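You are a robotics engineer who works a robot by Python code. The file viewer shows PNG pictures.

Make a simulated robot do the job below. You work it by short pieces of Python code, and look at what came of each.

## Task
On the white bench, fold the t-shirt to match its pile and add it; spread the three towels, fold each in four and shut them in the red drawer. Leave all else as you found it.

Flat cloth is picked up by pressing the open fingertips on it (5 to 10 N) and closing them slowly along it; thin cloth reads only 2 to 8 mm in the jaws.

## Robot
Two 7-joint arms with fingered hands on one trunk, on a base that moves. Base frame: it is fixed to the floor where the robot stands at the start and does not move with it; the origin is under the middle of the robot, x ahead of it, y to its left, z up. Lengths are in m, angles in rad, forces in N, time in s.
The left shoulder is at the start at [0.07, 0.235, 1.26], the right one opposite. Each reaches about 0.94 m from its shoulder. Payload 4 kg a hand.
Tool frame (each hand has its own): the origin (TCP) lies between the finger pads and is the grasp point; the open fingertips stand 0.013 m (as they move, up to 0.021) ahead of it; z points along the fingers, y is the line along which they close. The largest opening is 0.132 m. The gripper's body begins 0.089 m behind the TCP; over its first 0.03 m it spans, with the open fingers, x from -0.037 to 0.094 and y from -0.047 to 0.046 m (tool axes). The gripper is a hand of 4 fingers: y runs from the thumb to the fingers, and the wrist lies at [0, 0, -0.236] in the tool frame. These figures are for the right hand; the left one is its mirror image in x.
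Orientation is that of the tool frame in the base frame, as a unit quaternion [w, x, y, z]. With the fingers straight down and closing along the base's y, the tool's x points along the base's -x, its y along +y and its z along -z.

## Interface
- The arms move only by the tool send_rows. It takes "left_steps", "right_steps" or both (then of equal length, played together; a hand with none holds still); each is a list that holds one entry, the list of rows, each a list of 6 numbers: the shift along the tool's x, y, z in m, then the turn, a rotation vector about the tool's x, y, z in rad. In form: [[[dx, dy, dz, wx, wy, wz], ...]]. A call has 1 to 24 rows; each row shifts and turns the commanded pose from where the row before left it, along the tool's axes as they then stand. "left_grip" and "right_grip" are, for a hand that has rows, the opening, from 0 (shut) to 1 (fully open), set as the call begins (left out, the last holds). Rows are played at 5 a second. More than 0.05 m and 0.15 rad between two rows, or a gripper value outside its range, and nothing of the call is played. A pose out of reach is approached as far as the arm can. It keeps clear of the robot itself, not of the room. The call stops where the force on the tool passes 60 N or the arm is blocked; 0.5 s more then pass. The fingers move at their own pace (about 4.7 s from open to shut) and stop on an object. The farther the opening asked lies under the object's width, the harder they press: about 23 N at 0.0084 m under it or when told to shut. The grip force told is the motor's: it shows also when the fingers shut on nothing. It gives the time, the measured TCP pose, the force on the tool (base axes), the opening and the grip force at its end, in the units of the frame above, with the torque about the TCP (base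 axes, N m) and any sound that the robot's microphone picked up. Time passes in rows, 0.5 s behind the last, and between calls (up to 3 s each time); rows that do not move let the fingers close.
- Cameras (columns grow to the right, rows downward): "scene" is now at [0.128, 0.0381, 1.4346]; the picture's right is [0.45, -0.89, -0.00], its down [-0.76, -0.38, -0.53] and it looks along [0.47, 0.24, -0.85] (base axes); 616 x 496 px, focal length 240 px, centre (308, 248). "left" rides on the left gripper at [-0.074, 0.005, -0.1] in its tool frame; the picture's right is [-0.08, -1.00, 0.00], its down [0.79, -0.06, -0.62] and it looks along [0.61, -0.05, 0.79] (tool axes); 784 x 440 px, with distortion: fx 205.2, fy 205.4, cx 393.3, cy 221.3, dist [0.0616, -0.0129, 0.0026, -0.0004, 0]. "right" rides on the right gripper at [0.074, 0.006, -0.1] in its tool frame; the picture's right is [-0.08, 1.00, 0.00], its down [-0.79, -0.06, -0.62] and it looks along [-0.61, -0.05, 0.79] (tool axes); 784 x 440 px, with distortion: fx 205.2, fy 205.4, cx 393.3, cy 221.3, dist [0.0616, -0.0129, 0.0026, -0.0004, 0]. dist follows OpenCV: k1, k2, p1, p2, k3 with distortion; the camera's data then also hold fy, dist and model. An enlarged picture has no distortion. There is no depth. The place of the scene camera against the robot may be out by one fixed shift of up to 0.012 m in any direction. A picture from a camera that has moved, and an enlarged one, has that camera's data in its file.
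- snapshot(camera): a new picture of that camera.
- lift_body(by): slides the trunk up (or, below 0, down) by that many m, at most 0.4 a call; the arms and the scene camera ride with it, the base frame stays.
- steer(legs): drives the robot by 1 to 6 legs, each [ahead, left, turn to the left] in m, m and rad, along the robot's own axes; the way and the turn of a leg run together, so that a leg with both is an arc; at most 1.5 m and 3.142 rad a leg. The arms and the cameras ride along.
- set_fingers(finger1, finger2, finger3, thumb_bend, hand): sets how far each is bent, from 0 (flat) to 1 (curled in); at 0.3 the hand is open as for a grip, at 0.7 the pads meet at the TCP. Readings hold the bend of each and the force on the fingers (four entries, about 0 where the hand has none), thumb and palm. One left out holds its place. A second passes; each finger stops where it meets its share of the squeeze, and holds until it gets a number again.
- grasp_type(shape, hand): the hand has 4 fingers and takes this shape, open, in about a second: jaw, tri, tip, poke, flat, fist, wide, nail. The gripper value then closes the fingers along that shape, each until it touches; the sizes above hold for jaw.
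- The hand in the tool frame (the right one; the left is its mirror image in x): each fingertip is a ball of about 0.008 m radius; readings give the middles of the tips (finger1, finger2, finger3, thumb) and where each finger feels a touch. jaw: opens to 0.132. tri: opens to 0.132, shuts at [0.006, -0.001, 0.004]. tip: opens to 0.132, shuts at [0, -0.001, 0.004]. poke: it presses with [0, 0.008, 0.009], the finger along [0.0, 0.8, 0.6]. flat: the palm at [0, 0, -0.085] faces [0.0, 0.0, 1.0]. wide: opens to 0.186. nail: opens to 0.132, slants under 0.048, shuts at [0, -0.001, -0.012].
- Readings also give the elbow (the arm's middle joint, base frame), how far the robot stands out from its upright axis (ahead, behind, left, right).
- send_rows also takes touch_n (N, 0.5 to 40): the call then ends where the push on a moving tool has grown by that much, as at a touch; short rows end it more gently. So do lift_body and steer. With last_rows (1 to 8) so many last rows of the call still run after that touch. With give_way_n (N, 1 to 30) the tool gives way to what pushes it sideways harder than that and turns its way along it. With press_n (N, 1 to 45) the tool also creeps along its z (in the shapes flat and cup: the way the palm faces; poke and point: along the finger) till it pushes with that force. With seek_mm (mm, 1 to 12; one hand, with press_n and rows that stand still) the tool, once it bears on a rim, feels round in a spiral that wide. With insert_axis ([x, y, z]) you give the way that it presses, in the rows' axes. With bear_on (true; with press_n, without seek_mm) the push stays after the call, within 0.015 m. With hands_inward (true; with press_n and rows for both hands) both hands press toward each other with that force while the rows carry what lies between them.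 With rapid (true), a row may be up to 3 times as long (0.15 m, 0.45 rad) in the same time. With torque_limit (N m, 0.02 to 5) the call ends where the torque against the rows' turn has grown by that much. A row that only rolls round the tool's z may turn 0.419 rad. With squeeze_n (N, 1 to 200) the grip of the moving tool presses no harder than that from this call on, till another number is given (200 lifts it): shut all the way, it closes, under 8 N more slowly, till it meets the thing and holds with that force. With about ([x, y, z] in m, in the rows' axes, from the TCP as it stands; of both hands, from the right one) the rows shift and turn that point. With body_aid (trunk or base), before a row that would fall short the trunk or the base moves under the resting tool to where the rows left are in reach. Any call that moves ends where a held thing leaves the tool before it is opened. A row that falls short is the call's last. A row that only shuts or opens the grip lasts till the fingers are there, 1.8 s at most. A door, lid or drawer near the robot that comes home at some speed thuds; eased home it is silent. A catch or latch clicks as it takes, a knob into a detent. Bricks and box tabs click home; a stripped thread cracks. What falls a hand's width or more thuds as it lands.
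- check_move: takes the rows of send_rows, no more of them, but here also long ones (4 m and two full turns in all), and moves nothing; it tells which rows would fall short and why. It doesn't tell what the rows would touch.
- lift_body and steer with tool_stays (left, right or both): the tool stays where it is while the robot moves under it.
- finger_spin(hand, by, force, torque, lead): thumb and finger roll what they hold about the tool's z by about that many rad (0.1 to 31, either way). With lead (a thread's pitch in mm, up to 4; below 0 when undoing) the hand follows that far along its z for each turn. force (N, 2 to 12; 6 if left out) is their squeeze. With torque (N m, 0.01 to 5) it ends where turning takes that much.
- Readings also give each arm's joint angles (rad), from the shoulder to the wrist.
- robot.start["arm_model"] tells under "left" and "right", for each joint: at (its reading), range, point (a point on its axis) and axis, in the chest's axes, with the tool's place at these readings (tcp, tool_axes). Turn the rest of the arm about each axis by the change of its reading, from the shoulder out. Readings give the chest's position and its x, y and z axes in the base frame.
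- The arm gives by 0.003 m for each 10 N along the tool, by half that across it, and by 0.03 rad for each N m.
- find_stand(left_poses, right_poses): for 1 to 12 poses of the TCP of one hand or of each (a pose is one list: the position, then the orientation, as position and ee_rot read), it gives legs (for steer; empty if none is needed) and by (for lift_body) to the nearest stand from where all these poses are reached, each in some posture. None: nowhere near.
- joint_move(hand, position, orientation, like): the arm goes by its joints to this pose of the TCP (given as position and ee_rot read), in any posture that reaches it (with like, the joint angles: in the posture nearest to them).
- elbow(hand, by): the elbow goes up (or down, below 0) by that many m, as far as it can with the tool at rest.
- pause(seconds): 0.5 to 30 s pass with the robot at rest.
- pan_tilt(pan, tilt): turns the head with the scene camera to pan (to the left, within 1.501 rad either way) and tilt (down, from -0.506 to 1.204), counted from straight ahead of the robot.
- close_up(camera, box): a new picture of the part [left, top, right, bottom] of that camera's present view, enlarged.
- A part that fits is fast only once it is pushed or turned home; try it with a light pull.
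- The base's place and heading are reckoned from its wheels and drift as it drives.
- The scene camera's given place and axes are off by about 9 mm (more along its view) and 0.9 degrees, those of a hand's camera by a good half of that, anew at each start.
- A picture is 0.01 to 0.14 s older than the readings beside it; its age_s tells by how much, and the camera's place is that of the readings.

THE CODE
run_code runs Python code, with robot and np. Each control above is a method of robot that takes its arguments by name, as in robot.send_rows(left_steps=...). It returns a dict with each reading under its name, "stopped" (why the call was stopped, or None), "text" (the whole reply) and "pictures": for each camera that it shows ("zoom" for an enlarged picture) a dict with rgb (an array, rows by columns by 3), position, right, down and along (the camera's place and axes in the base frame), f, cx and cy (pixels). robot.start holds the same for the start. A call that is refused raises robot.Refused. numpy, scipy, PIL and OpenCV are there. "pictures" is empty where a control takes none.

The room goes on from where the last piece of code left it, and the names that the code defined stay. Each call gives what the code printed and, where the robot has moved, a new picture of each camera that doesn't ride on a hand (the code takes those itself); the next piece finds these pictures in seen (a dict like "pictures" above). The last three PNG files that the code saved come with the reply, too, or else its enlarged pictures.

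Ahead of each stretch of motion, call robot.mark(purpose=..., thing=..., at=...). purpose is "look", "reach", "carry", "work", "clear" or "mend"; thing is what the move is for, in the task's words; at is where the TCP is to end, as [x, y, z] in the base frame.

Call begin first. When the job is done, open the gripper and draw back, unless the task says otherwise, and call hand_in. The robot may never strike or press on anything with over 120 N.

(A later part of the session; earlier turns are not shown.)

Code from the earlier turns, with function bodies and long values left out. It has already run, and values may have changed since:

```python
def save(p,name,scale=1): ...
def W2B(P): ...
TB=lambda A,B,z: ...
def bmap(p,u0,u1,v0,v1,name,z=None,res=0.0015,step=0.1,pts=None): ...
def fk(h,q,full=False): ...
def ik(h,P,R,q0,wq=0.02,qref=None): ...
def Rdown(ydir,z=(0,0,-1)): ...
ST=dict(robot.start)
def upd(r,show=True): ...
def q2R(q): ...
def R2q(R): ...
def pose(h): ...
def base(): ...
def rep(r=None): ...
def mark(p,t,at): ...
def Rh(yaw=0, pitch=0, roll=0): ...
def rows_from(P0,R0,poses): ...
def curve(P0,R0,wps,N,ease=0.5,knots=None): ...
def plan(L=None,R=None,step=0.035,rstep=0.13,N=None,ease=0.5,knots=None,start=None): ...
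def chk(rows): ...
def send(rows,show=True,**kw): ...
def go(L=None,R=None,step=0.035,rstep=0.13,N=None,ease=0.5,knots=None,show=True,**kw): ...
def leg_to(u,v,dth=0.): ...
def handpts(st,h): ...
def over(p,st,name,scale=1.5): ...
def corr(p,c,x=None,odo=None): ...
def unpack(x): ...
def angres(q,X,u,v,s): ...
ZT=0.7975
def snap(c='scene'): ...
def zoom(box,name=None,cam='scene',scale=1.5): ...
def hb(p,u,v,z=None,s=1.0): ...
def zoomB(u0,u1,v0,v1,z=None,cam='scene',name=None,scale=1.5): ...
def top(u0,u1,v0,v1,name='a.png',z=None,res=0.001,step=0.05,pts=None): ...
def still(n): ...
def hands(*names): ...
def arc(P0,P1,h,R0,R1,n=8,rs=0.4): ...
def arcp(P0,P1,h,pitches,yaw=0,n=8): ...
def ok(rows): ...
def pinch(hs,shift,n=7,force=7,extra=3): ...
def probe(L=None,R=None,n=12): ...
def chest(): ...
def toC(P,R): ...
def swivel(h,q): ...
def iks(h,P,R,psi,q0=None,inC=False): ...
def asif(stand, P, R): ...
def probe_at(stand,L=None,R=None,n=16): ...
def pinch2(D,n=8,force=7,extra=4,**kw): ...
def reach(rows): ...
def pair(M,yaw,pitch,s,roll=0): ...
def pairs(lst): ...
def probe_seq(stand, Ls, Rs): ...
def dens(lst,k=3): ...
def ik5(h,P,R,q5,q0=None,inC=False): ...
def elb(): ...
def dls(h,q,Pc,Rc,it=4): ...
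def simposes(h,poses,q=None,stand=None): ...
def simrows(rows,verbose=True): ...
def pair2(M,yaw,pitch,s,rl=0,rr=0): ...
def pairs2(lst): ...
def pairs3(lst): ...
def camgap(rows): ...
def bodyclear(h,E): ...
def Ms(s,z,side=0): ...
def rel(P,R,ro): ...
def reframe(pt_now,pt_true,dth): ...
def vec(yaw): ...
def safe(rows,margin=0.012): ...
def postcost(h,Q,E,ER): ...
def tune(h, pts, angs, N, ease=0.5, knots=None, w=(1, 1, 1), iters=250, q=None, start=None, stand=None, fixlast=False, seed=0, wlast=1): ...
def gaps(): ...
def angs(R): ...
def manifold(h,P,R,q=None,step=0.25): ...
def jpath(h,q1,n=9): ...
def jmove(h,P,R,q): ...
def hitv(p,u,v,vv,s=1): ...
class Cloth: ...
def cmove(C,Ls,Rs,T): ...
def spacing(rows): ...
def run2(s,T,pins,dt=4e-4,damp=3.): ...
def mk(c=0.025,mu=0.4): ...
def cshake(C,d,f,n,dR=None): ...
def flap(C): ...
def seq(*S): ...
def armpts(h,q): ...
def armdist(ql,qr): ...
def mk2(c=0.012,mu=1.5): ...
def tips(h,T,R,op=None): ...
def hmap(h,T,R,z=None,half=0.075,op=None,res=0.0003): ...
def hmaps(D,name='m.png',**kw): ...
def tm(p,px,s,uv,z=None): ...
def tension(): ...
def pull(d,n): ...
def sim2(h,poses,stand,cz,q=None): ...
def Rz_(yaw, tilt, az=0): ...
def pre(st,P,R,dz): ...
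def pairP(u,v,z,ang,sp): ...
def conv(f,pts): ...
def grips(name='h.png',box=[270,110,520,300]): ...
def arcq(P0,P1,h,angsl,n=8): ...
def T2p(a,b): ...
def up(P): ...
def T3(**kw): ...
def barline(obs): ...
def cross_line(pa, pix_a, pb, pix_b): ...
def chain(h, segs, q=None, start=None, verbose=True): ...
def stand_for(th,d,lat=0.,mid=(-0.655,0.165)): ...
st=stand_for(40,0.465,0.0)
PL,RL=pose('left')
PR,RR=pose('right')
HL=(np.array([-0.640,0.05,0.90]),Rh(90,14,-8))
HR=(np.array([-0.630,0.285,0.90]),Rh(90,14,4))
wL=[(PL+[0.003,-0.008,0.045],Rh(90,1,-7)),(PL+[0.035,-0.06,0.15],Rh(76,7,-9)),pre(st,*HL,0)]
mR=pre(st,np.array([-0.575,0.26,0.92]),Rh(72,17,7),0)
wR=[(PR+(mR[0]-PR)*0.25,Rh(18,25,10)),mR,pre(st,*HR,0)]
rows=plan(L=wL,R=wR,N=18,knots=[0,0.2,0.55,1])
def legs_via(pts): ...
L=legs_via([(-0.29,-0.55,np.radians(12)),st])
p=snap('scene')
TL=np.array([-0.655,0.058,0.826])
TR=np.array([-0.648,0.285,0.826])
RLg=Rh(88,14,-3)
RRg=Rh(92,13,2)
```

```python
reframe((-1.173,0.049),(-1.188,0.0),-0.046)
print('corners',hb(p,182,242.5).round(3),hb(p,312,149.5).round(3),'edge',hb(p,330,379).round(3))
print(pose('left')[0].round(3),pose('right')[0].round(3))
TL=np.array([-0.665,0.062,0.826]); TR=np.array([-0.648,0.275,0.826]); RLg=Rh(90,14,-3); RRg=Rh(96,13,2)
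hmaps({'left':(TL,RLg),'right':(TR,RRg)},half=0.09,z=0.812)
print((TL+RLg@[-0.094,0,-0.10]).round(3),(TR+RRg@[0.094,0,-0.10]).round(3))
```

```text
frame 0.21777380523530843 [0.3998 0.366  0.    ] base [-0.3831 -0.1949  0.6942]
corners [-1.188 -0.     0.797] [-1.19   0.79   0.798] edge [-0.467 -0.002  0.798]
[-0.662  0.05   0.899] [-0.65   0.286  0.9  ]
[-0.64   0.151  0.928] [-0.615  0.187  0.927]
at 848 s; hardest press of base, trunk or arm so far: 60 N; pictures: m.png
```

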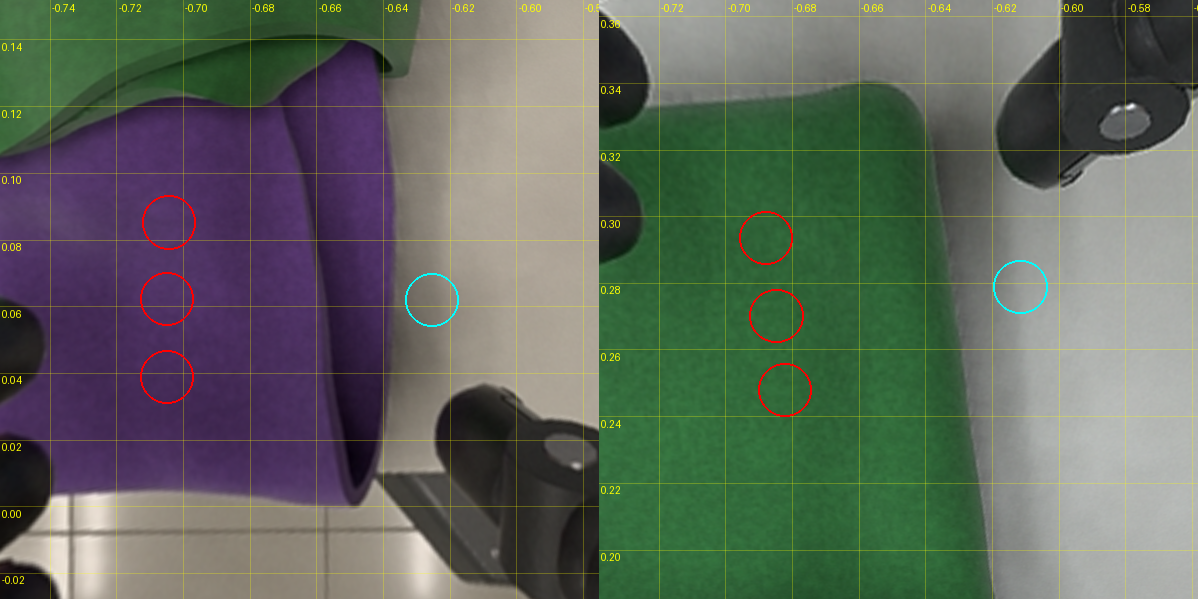

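```python
TL=np.array([-0.666,0.056,0.831]); TR=np.array([-0.655,0.276,0.830]); RLg=Rh(90,14,-3); RRg=Rh(96,13,2)
rows=plan(L=[(TL,RLg)],R=[(TR,RRg)],N=6)
if safe(rows,0.015):
    mark('reach','green and purple towels',TL)
    send(rows,show=False)
    for i in range(3):
        send({'left':still(4),'right':still(4)},press_n=6.5,show=False)
        print(pose('left')[0].round(4),ST['left_force'],ST['left_finger forces'],pose('right')[0].round(4),ST['right_force'],ST['right_finger forces'])
        if min(ST['left_force'][2],ST['right_force'][2])>4.8: break
    hands('h.png'); grips('c.png')
```

```text
sim left min q2 0.37 (row 6), min|elbow y| 0.333, min q6 -1.90, max q4 2.17, q5 0.45..0.47, err 0.0000, low elbow 1.02 end [ 0.22  0.37 -1.13  1.98  0.47 -1.82  1.53]
  sim right min q2 0.51 (row 6), min|elbow y| 0.379, min q6 -0.38, max q4 1.59, q5 -1.29..-1.16, err 0.0000, low elbow 1.19 end [ 1.03  0.51 -1.41  1.47 -1.16 -0.38  1.37]
  clear {'left': 0.039, 'right': 0.039} camgap 0.074
6 rows: every row is in reach
left fingertips at the last pose, as now bent (base frame): [[0.325, 1.071, 0.837], [0.302, 1.067, 0.836], [0.28, 1.061, 0.834], [0.319, 0.989, 0.817]]
right fingertips at the last pose, as now bent (base frame): [[0.494, 1.093, 0.835], [0.516, 1.101, 0.833], [0.537, 1.108, 0.833], [0.539, 1.03, 0.818]]
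[-0.6666  0.0554  0.8267] [-0.1, -0.6, 1.7] [0.1, 0.0, 0.1, 0.1, 0.3, 0.0] [-0.6566  0.2755  0.8218] [0.9, -0.8, 0.6] [0.0, 0.0, 0.1, 0.1, 0.0, 0.0]
[-0.6667  0.0565  0.826 ] [-0.7, -2.1, 6.9] [0.0, 0.1, 0.0, 0.1, 5.0, 0.1] [-0.657   0.2754  0.8211] [1.4, -1.6, 6.2] [0.1, 0.0, 0.0, 0.0, 5.4, 0.0]
at 852 s; hardest press of base, trunk or arm so far: 60 N; pictures: scene, h.png, c.png
```

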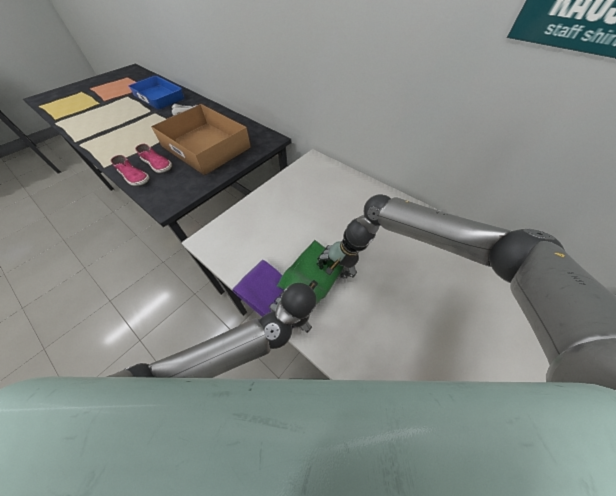

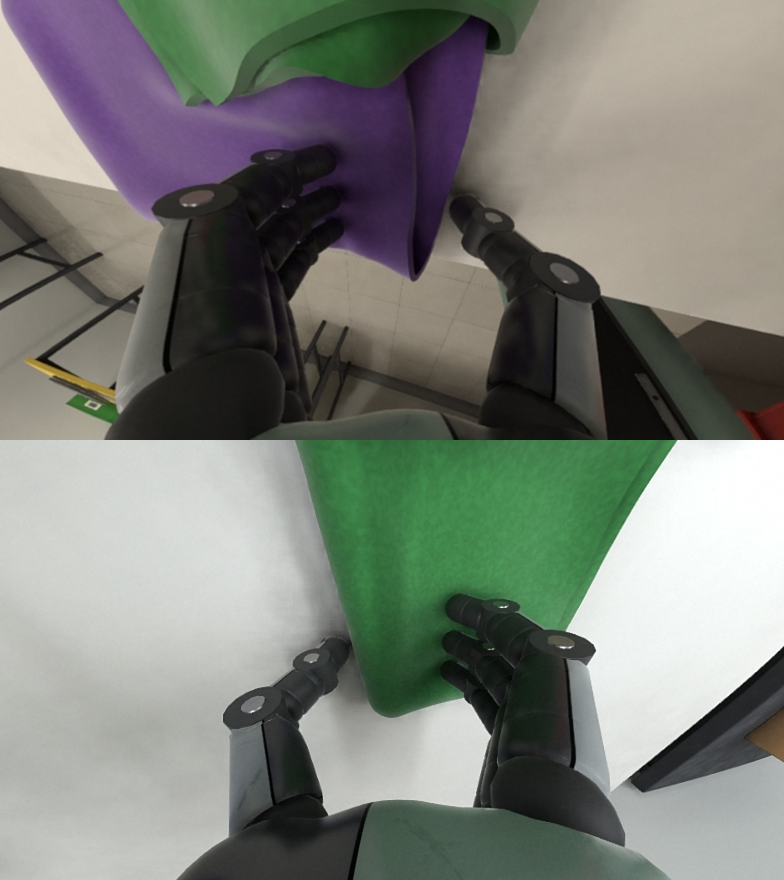

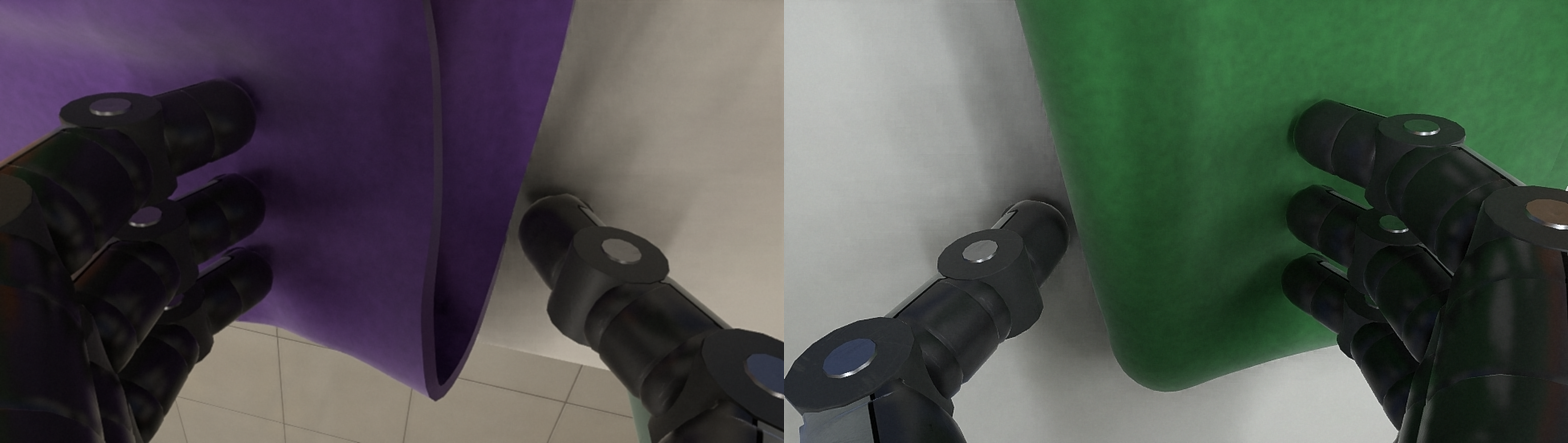

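```python
PL,RL=pose('left'); PR,RR=pose('right')
rows=plan(L=[(PL+vec(90)*0.021+[0,0,-0.003],Rh(90,20,-3))],R=[(PR+vec(96)*0.020+[0,0,-0.003],Rh(96,16,2))],N=8,ease=0)
for h in rows: rows[h]=rows[h]+still(6)
if safe(rows,0.015):
    send(rows,press_n=6,left_grip=0,right_grip=0); gaps()
    hands('h.png'); grips('c.png')
```

```text
sim left min q2 0.37 (row 1), min|elbow y| 0.332, min q6 -1.80, max q4 1.96, q5 0.43..0.46, err 0.0000, low elbow 1.02 end [ 0.3   0.41 -1.23  1.94  0.43 -1.8   1.64]
  sim right min q2 0.48 (row 14), min|elbow y| 0.370, min q6 -0.35, max q4 1.43, q5 -1.11..-1.05, err 0.0000, low elbow 1.19 end [ 1.04  0.48 -1.47  1.41 -1.05 -0.35  1.33]
  clear {'left': 0.039, 'right': 0.039} camgap 0.071
14 rows: every row is in reach
left fingertips at the last pose, as now bent (base frame): [[0.32, 1.093, 0.831], [0.297, 1.088, 0.83], [0.275, 1.082, 0.829], [0.314, 1.013, 0.804]]
right fingertips at the last pose, as now bent (base frame): [[0.486, 1.114, 0.823], [0.508, 1.122, 0.821], [0.53, 1.129, 0.822], [0.531, 1.052, 0.803]]
t=855.3 stopped=None base=[-0.383 -0.195  0.694] chestz=1.346
  l P=[-0.6887  0.0558  0.8258] y=[-0.94 -0.01  0.35] z=[-0.35  0.05 -0.94] F=[-1.3 -0.2  5.9] op=0.0133 gf=22.8 ff=[0.0, 0.0, 0.0, 0.0, 0.1, 0.0] q=[ 0.33  0.42 -1.26  1.95  0.43 -1.82  1.68]
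  r P=[-0.6798  0.2726  0.8215] y=[-0.95 -0.11  0.29] z=[-0.28 -0.06 -0.96] F=[-1.2  0.2  7.4] op=0.0113 gf=22.8 ff=[0.0, 0.0, 0.1, 0.0, 0.0, 0.0] q=[ 1.04  0.5  -1.46  1.45 -1.04 -0.36  1.33]
   left_mean force [-0.5, 0.84, 6.32]
   right_mean force [0.2, 0.54, 6.87]
   left joints allow a turn about the tool's z of [5.585, -1.745]
   right joints allow a turn about the tool's z of [2.094, -4.887]
   hardest press of base, trunk or arm so far 60 N
   stops so far 1
left gap 0.0299 [ 0.0075  0.0118  0.0078 -0.018 ]
right gap 0.0278 [ 0.0056  0.0111  0.0072 -0.0166]
at 856 s; hardest press of base, trunk or arm so far: 60 N; pictures: scene, h.png, c.png
```

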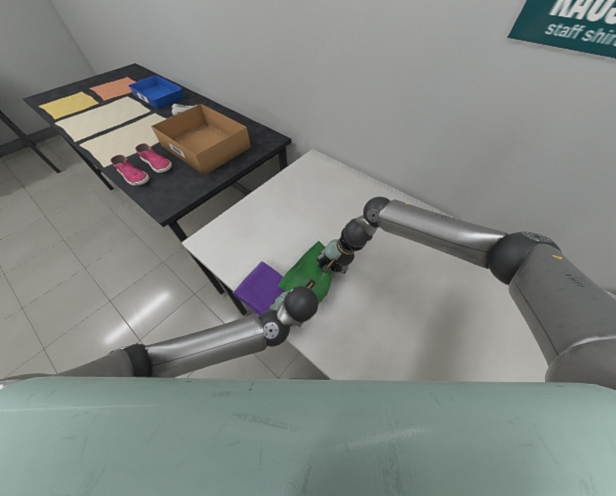

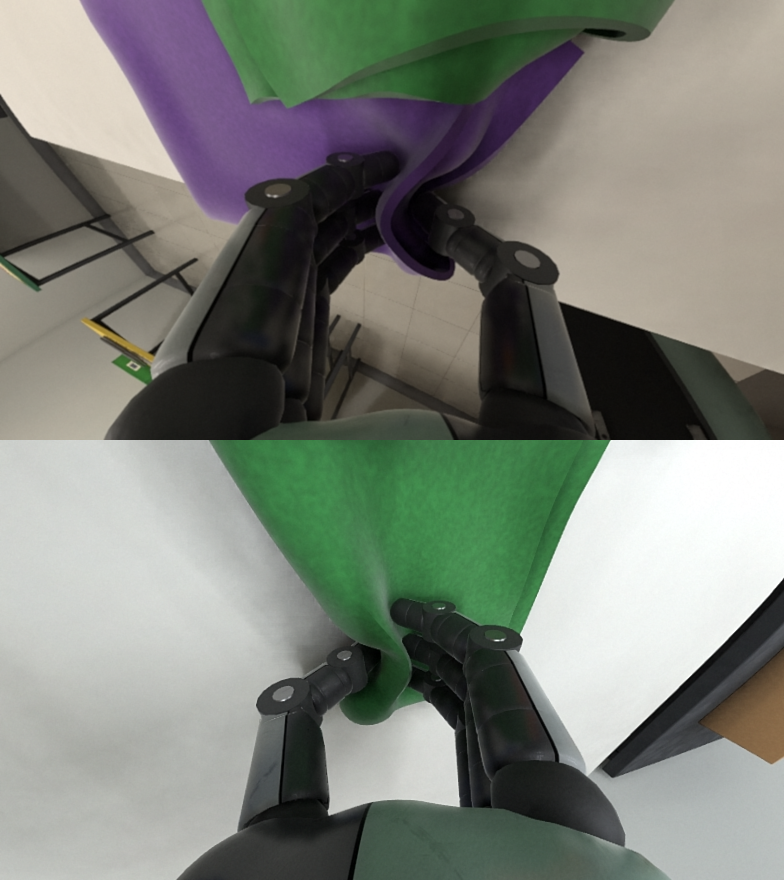

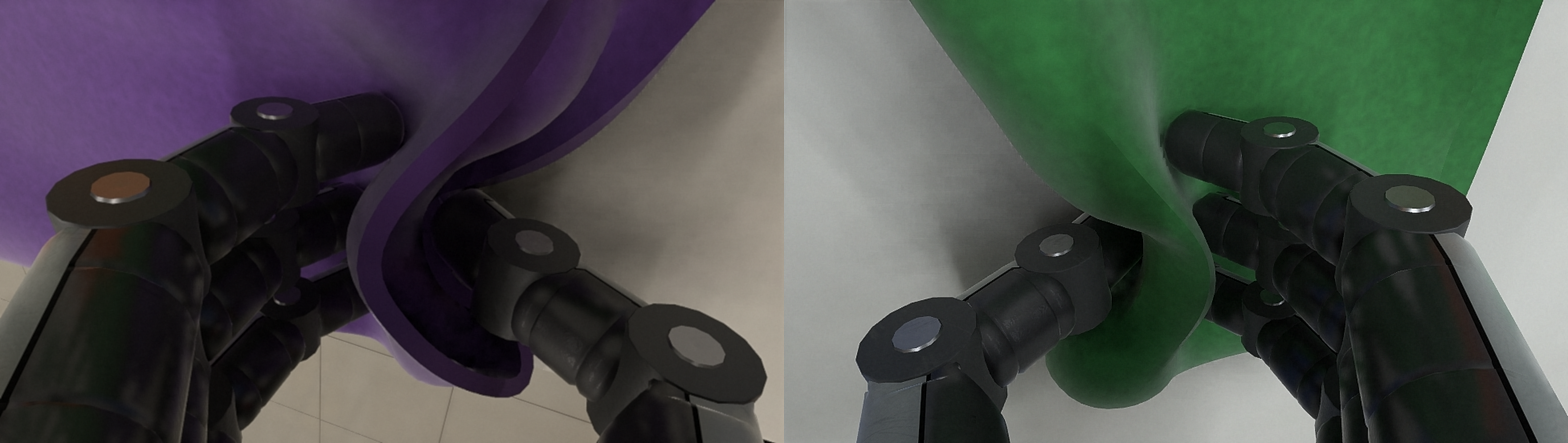

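```python
PL,RL=pose('left'); PR,RR=pose('right')
d=np.array([-0.022,0.002,0.10])
rows=plan(L=[(PL+d*[0.2,0,0.4],Rh(90,19,-5)),(PL+d,Rh(90,17,-9))],R=[(PR+d*[0.2,0,0.4],Rh(95,15,2)),(PR+d+[0,0,0.003],Rh(93,14,1))],N=9)
if safe(rows,0.01):
    mark('carry','green and purple towels',PL+d+[0,0,0.115])
    send(rows); gaps()
    hands('h.png'); ps_=zoom([215,220,385,360],'a.png')
```

```text
sim left min q2 0.42 (row 1), min|elbow y| 0.349, min q6 -1.94, max q4 2.22, q5 0.43..0.47, err 0.0000, low elbow 1.04 end [ 0.31  0.47 -1.07  2.22  0.47 -1.94  1.49]
  sim right min q2 0.44 (row 9), min|elbow y| 0.355, min q6 -0.35, max q4 1.51, q5 -1.32..-1.06, err 0.0000, low elbow 1.19 end [ 1.2   0.44 -1.38  1.51 -1.32 -0.33  1.6 ]
  clear {'left': 0.039, 'right': 0.039} camgap 0.071
9 rows: every row is in reach
left fingertips at the last pose, as now bent (base frame): [[0.324, 1.084, 0.925], [0.301, 1.084, 0.923], [0.279, 1.076, 0.918], [0.307, 1.055, 0.916]]
right fingertips at the last pose, as now bent (base frame): [[0.493, 1.109, 0.918], [0.514, 1.12, 0.919], [0.537, 1.122, 0.918], [0.522, 1.093, 0.915]]
t=860.5 stopped=None base=[-0.383 -0.195  0.694] chestz=1.345
  l P=[-0.7092  0.0572  0.9241] y=[-0.96  0.    0.29] z=[-0.29  0.15 -0.95] F=[ 0.4 -0.2  0.3] op=0.0129 gf=22.8 ff=[0.1, 0.0, 0.1, 0.0, 0.0, 0.1] q=[ 0.31  0.48 -1.08  2.23  0.46 -1.95  1.51]
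  r P=[-0.6997  0.2755  0.9209] y=[-0.97 -0.05  0.24] z=[-0.24 -0.03 -0.97] F=[ 0.8  0.  -0.2] op=0.0107 gf=22.6 ff=[0.1, 0.0, 0.0, 0.1, 0.0, 0.0] q=[ 1.26  0.45 -1.48  1.54 -1.26 -0.28  1.64]
   left joints allow a turn about the tool's z of [4.887, -1.571]
   right joints allow a turn about the tool's z of [1.396, -5.061]
   hardest press of base, trunk or arm so far 60 N
   stops so far 1
left gap 0.0299 [ 0.0056  0.0118  0.0061 -0.018 ]
right gap 0.0271 [ 0.0042  0.0104  0.0058 -0.0166]
at 861 s; hardest press of base, trunk or arm so far: 60 N; pictures: scene, h.png, a.png
```

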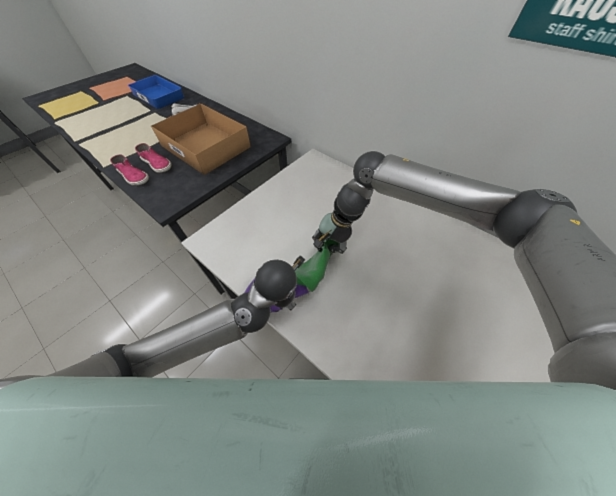

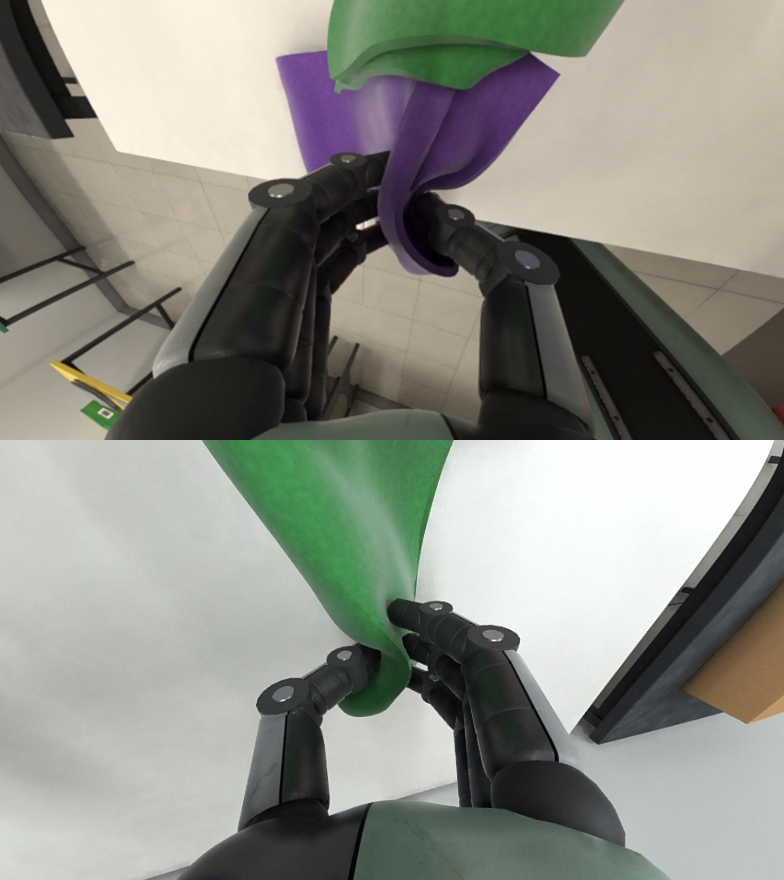

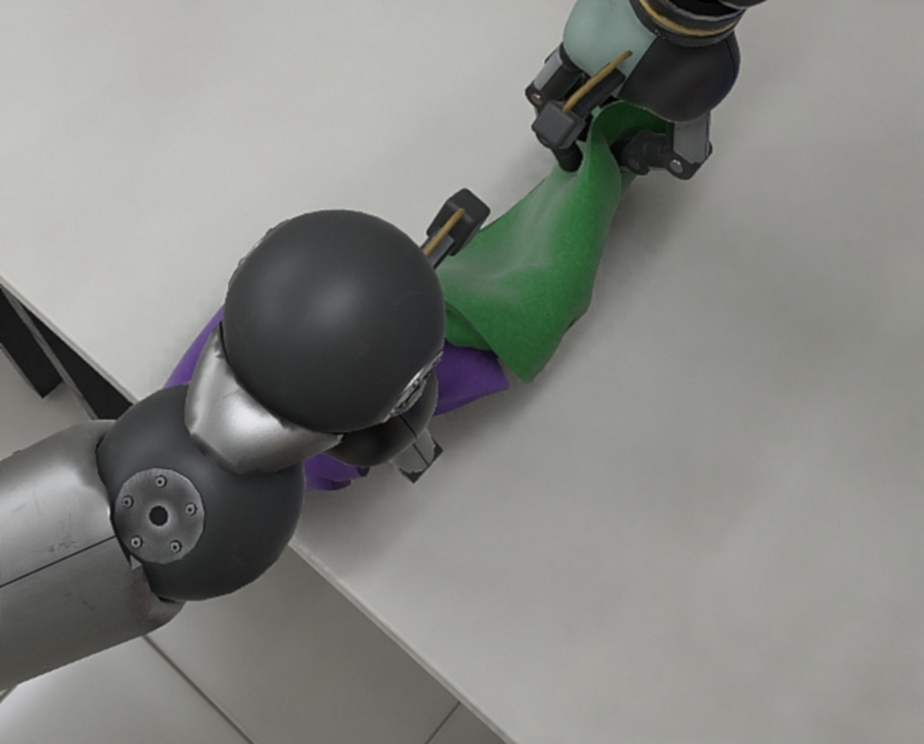

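```python
print(ST['trunk travel left (down, up)'])
upd(robot.lift_body(by=0.112)); gaps()
hands('h.png'); ps_=zoom([215,220,385,360],'a.png')
```

```text
[-0.825, 0.115]
t=862.6 stopped=None base=[-0.383 -0.195  0.694] chestz=1.458
  l P=[-0.7097  0.0574  1.0353] y=[-0.96  0.    0.29] z=[-0.28  0.15 -0.95] F=[ 0.5 -0.2  0.5] op=0.0129 gf=23.1 ff=[0.0, 0.1, 0.0, 0.0, 0.0, 0.0] q=[ 0.31  0.48 -1.08  2.23  0.46 -1.95  1.51]
  r P=[-0.7006  0.2756  1.032 ] y=[-0.97 -0.05  0.24] z=[-0.24 -0.03 -0.97] F=[ 1.   0.2 -0.1] op=0.0107 gf=23.0 ff=[0.0, 0.0, 0.0, 0.0, 0.0, 0.0] q=[ 1.26  0.45 -1.48  1.54 -1.26 -0.28  1.64]
   hardest press of base, trunk or arm so far 60 N
   stops so far 1
left gap 0.0299 [ 0.0056  0.0118  0.0061 -0.018 ]
right gap 0.0271 [ 0.0042  0.0104  0.0058 -0.0166]
at 863 s; hardest press of base, trunk or arm so far: 60 N; pictures: scene, h.png, a.png
```

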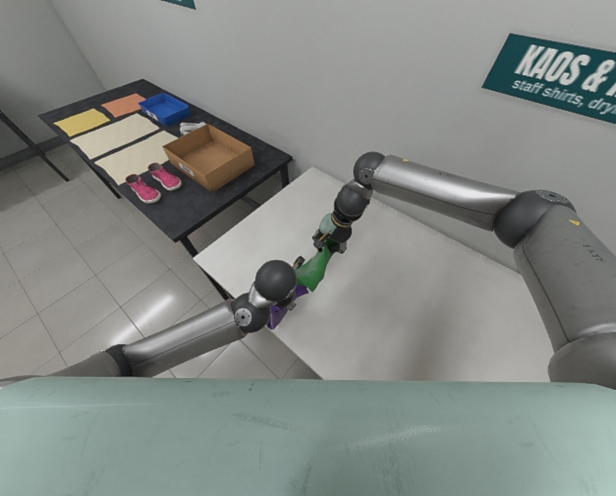

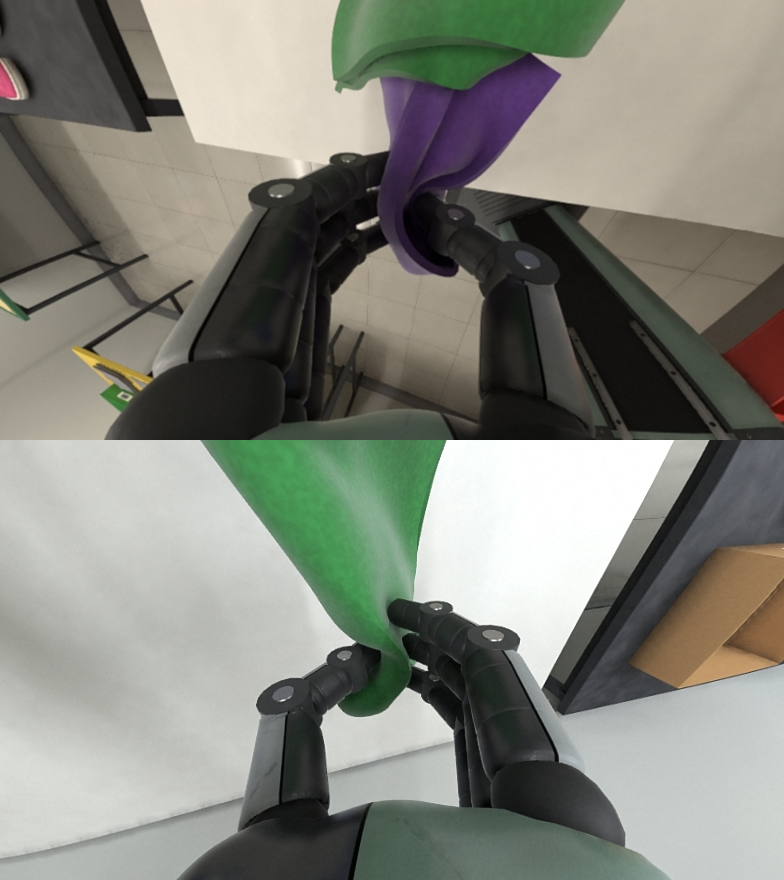

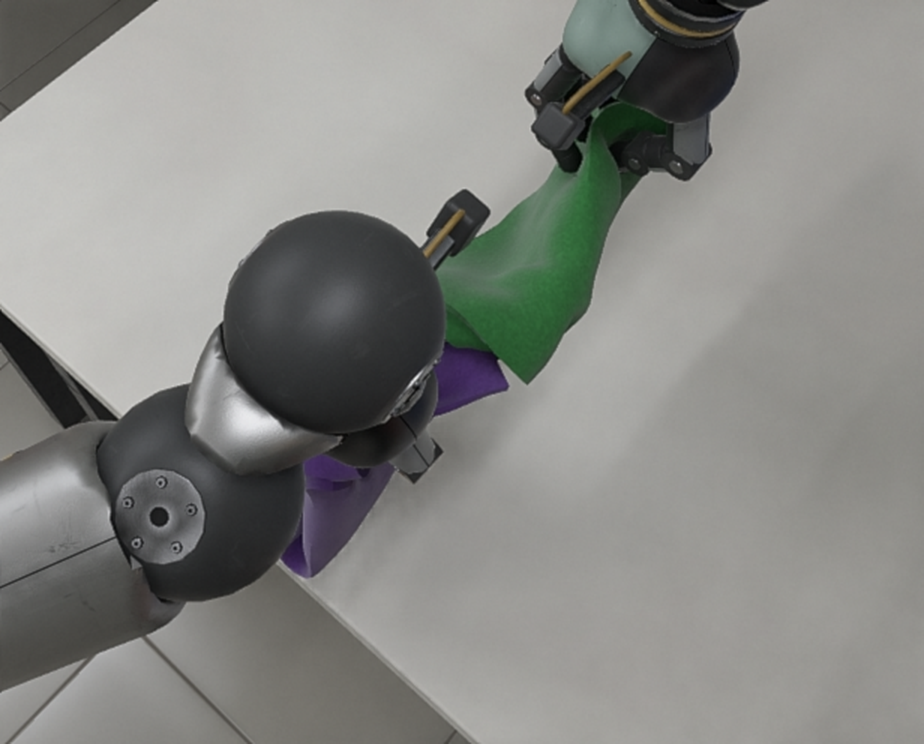

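```python
PL,RL=pose('left'); PR,RR=pose('right'); b=base(); th=np.degrees(b[2])
M0=(PL+PR)/2; D=PR-PL; a0=np.degrees(np.arctan2(D[1],D[0])); sp0=np.linalg.norm(D[:2])
M1=np.r_[b[:2]+0.55*vec(th)[:2],1.035]; a1=th; aL=angs(RL); aR=angs(RR); print(a0,a1,sp0,aL.round(1),aR.round(1))
wL=[];wR=[]
for s in (0.25,0.5,0.75,1):
    M=M0+(M1-M0)*s; a=np.radians(a0+(a1-a0)*s); e=np.array([np.cos(a),np.sin(a),0])*(sp0+0.005*s)/2
    wL.append((M-e,Rh(*(aL+(np.array([th+9,18,-3])-aL)*s)))); wR.append((M+e,Rh(*(aR+(np.array([th-9,17,3])-aR)*s))))
rows=plan(L=wL,R=wR,N=14,knots=[0,.25,.5,.75,1]); print(spacing(rows))
if safe(rows,0.008) and camgap(rows)>0.06:
    mark('carry','green and purple towels',[0.06,-0.10,1.03])
    send(rows); gaps()
    hands('h.png'); ps_=zoom([215,170,405,330],'a.png')
```

```text
87.59733734413608 39.77623098744392 0.21836721365626294 [90.  16.7 -8.7] [92.9 13.7  1.3]
[0.219 0.219 0.219 0.22  0.22  0.22  0.221 0.221 0.222 0.222 0.222 0.223 0.223 0.223]
  sim left min q2 0.12 (row 14), min|elbow y| 0.262, min q6 -1.93, max q4 2.21, q5 0.39..0.50, err 0.0000, low elbow 1.13 end [ 0.24  0.12 -0.49  1.88  0.39 -1.76  0.26]
  sim right min q2 0.46 (row 1), min|elbow y| 0.361, min q6 -0.61, max q4 1.72, q5 -1.44..-1.26, err 0.0000, low elbow 1.34 end [ 1.18  0.5  -1.42  1.72 -1.44 -0.61  2.85]
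  clear {'left': 0.039, 'right': 0.039} camgap 0.066
14 rows: every row is in reach
left fingertips at the last pose, as now bent (base frame): [[0.399, 1.195, 1.036], [0.382, 1.212, 1.036], [0.359, 1.218, 1.033], [0.368, 1.186, 1.028]]
right fingertips at the last pose, as now bent (base frame): [[0.539, 1.083, 1.035], [0.559, 1.071, 1.034], [0.572, 1.052, 1.033], [0.54, 1.053, 1.029]]
t=869.6 stopped=None base=[-0.383 -0.195  0.694] chestz=1.458
  l P=[-0.8198  0.1571  1.0358] y=[-0.71  0.63  0.31] z=[-0.19  0.25 -0.95] F=[ 0.8 -0.2  0.8] op=0.0123 gf=22.7 ff=[0.0, 0.1, 0.0, 0.0, 0.0, 0.2] q=[ 0.23  0.12 -0.49  1.89  0.38 -1.76  0.27]
  r P=[-0.6478  0.2999  1.0355] y=[-0.49  0.82  0.29] z=[-0.19  0.23 -0.96] F=[ 0.5 -0.  -0.2] op=0.0097 gf=22.9 ff=[0.0, 0.0, 0.1, 0.1, 0.0, 0.0] q=[ 1.32  0.51 -1.6   1.76 -1.34 -0.53  2.92]
   left joints allow a turn about the tool's z of [2.967, -3.316]
   right joints allow a turn about the tool's z of [0.175, -6.283]
   hardest press of base, trunk or arm so far 60 N
   stops so far 1
left gap 0.0299 [ 0.0051  0.0118  0.0043 -0.018 ]
right gap 0.0261 [ 0.0034  0.0104  0.005  -0.0155]
at 870 s; hardest press of base, trunk or arm so far: 60 N; pictures: scene, h.png, a.png
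```

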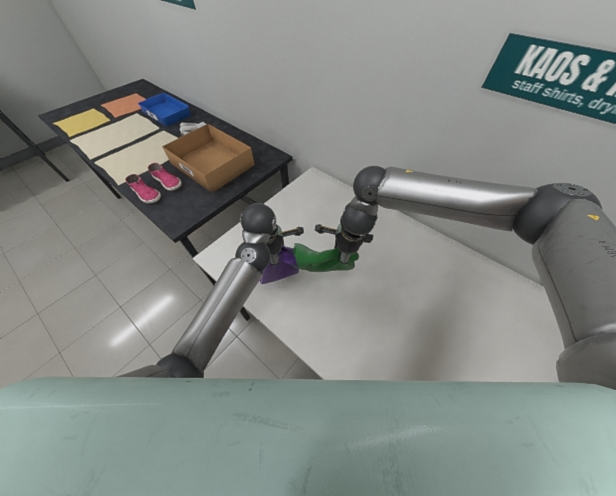

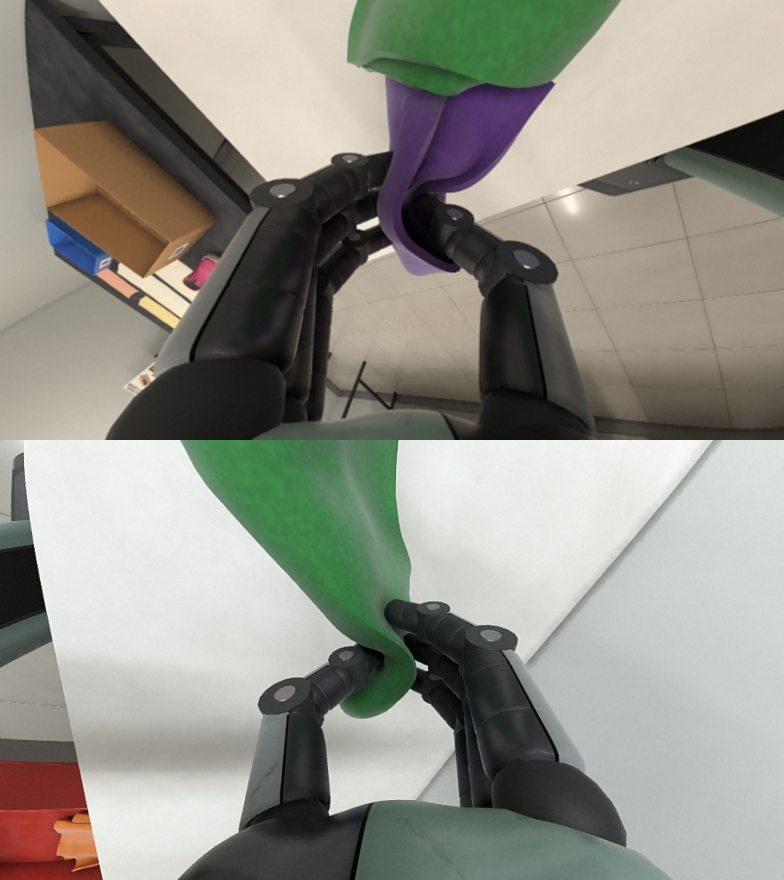

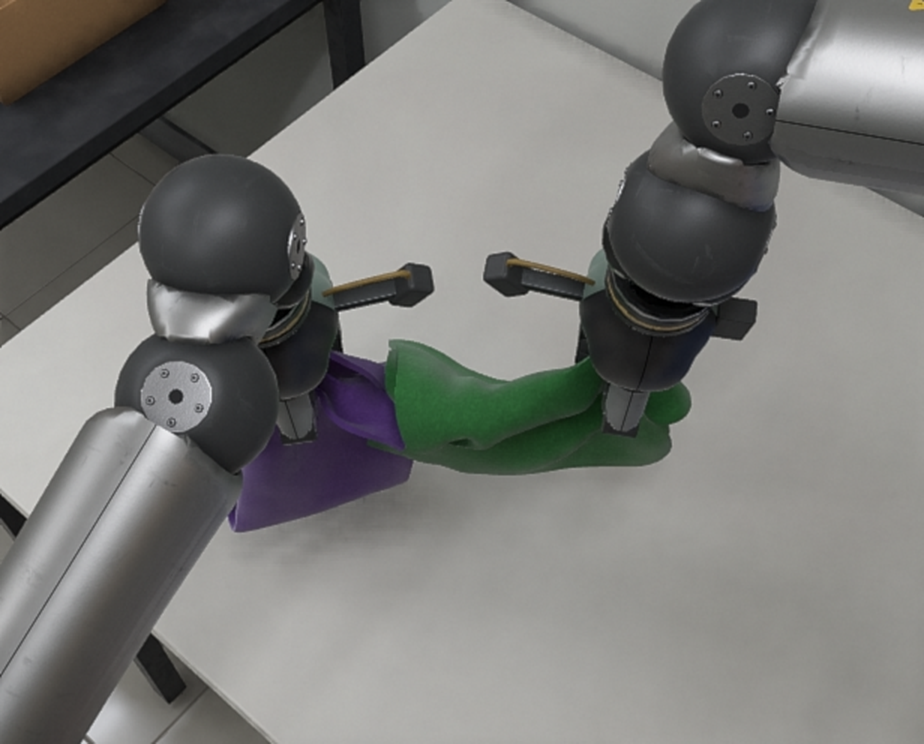

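```python
L=legs_via([(-0.29,-0.60,np.radians(14)),(0.172,-0.655,0.0)]); print(np.round(L,3))
upd(robot.steer(legs=L)); gaps()
p=snap('scene'); save(p,'b.png',1.5)
hands('h.png'); ps_=zoom([215,170,425,350],'a.png')
```

```text
[[-0.407  0.101 -0.45 ]
 [-0.111 -0.453 -0.244]]
t=876.6 stopped=None base=[ 0.194 -0.645  0.013] chestz=1.457
  l P=[ 0.0741 -0.0967  1.0364] y=[-0.16  0.94  0.31] z=[ 0.01  0.32 -0.95] F=[ 0.1 -0.5  0.5] op=0.0120 gf=23.7 ff=[0.0, 0.0, 0.0, 0.0, 0.1, 0.0] q=[ 0.23  0.12 -0.49  1.9   0.38 -1.76  0.27]
  r P=[ 0.2974 -0.0949  1.036 ] y=[0.14 0.95 0.29] z=[-0.01  0.3  -0.96] F=[ 0.6 -0.4 -0.4] op=0.0097 gf=22.9 ff=[0.0, 0.0, 0.0, 0.0, 0.0, 0.1] q=[ 1.32  0.51 -1.6   1.76 -1.35 -0.53  2.92]
   hardest press of base, trunk or arm so far 60 N
   stops so far 1
left gap 0.0291 [ 0.0051  0.0118  0.0037 -0.0171]
right gap 0.0261 [ 0.0026  0.0107  0.005  -0.0151]
at 878 s; hardest press of base, trunk or arm so far: 60 N; pictures: scene, b.png, h.png, a.png
```

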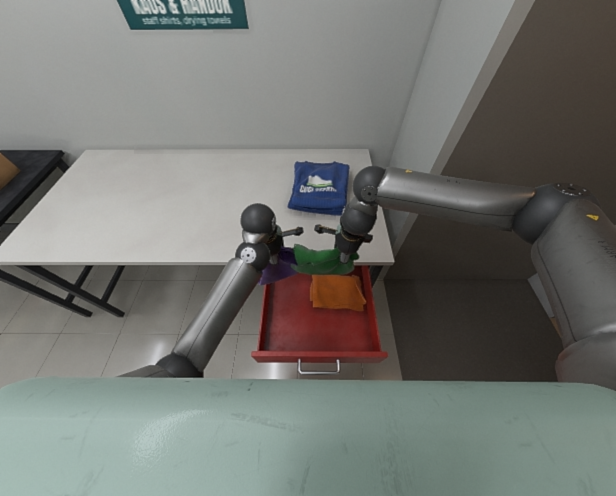

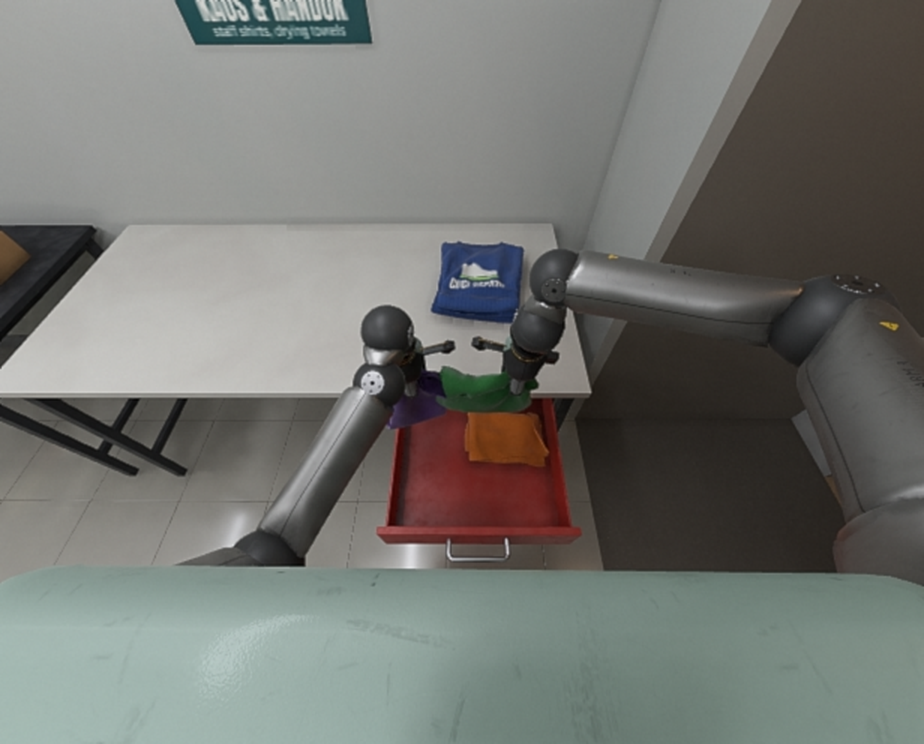

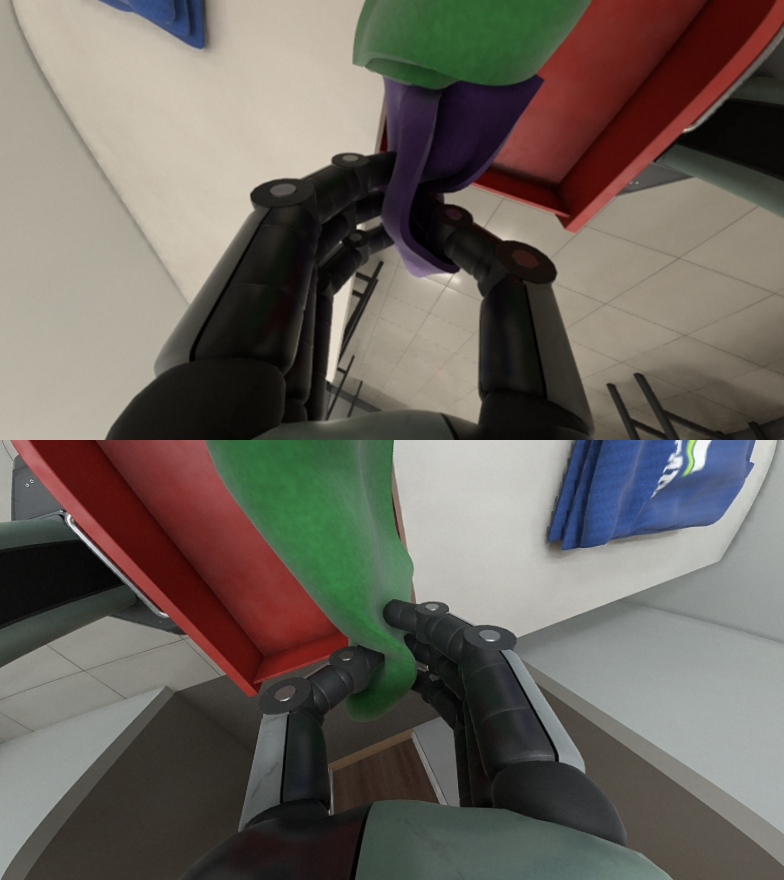

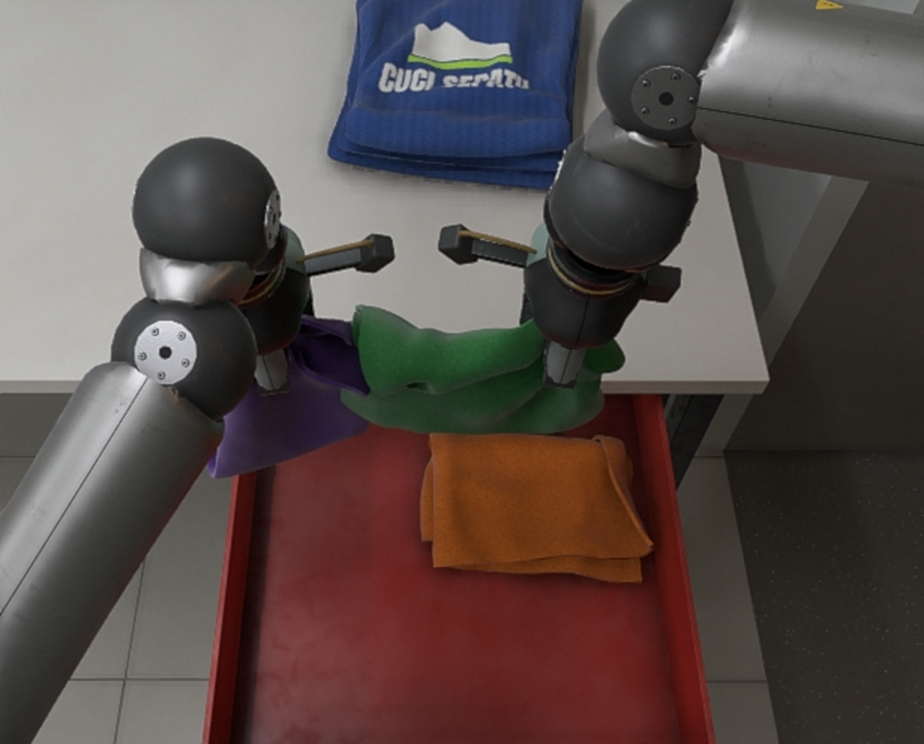

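```python
print('bench corner',hb(ps_,769,381,ZT,1.5).round(3),'edge',hb(ps_,50,380,ZT,1.5).round(3))
print('left wall inner',hb(ps_,238,480,0.748,1.5).round(3),hb(ps_,213,740,0.748,1.5).round(3),'right wall inner',hb(ps_,659,397,0.748,1.5).round(3),hb(ps_,708,740,0.748,1.5).round(3))
pf=zoom([240,335,400,385],'b.png'); 
for z in (0.80,0.82,0.84): print(z,'purple bottom L',hb(ps_,213,477,z,1.5).round(3),'R',hb(ps_,368,428,z,1.5).round(3))
for z in (0.87,0.89,0.91): print(z,'green lower pair',hb(ps_,343,405,z,1.5).round(3),hb(ps_,460,435,z,1.5).round(3),hb(ps_,600,412,z,1.5).round(3))
print('orange',[hb(ps_,*x,0.67,1.5).round(3) for x in [(421,540),(433,566),(641,582),(431,435)]])
pl=zoom([300,0,620,240],'c.png',cam='left')
```

```text
bench corner [0.537 0.008 0.798] edge [-0.193 -0.004  0.798]
left wall inner [ 0.002 -0.088  0.748] [ 0.01  -0.335  0.748] right wall inner [0.437 0.016 0.748] [ 0.439 -0.326  0.748]
0.8 purple bottom L [-0.012 -0.11   0.8  ] R [ 0.133 -0.055  0.8  ]
0.82 purple bottom L [-0.007 -0.12   0.82 ] R [ 0.135 -0.066  0.82 ]
0.84 purple bottom L [-0.002 -0.129  0.84 ] R [ 0.136 -0.076  0.84 ]
0.87 green lower pair [ 0.114 -0.069  0.87 ] [ 0.221 -0.098  0.87 ] [ 0.349 -0.072  0.87 ]
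0.89 green lower pair [ 0.116 -0.081  0.89 ] [ 0.22  -0.109  0.89 ] [ 0.345 -0.083  0.89 ]
0.91 green lower pair [ 0.118 -0.092  0.91 ] [ 0.22  -0.119  0.91 ] [ 0.341 -0.095  0.91 ]
orange [array([ 0.187, -0.117,  0.67 ]), array([ 0.2  , -0.145,  0.67 ]), array([ 0.413, -0.158,  0.67 ]), array([0.196, 0.008, 0.67 ])]
at 879 s; hardest press of base, trunk or arm so far: 60 N; pictures: b.png, c.png
```

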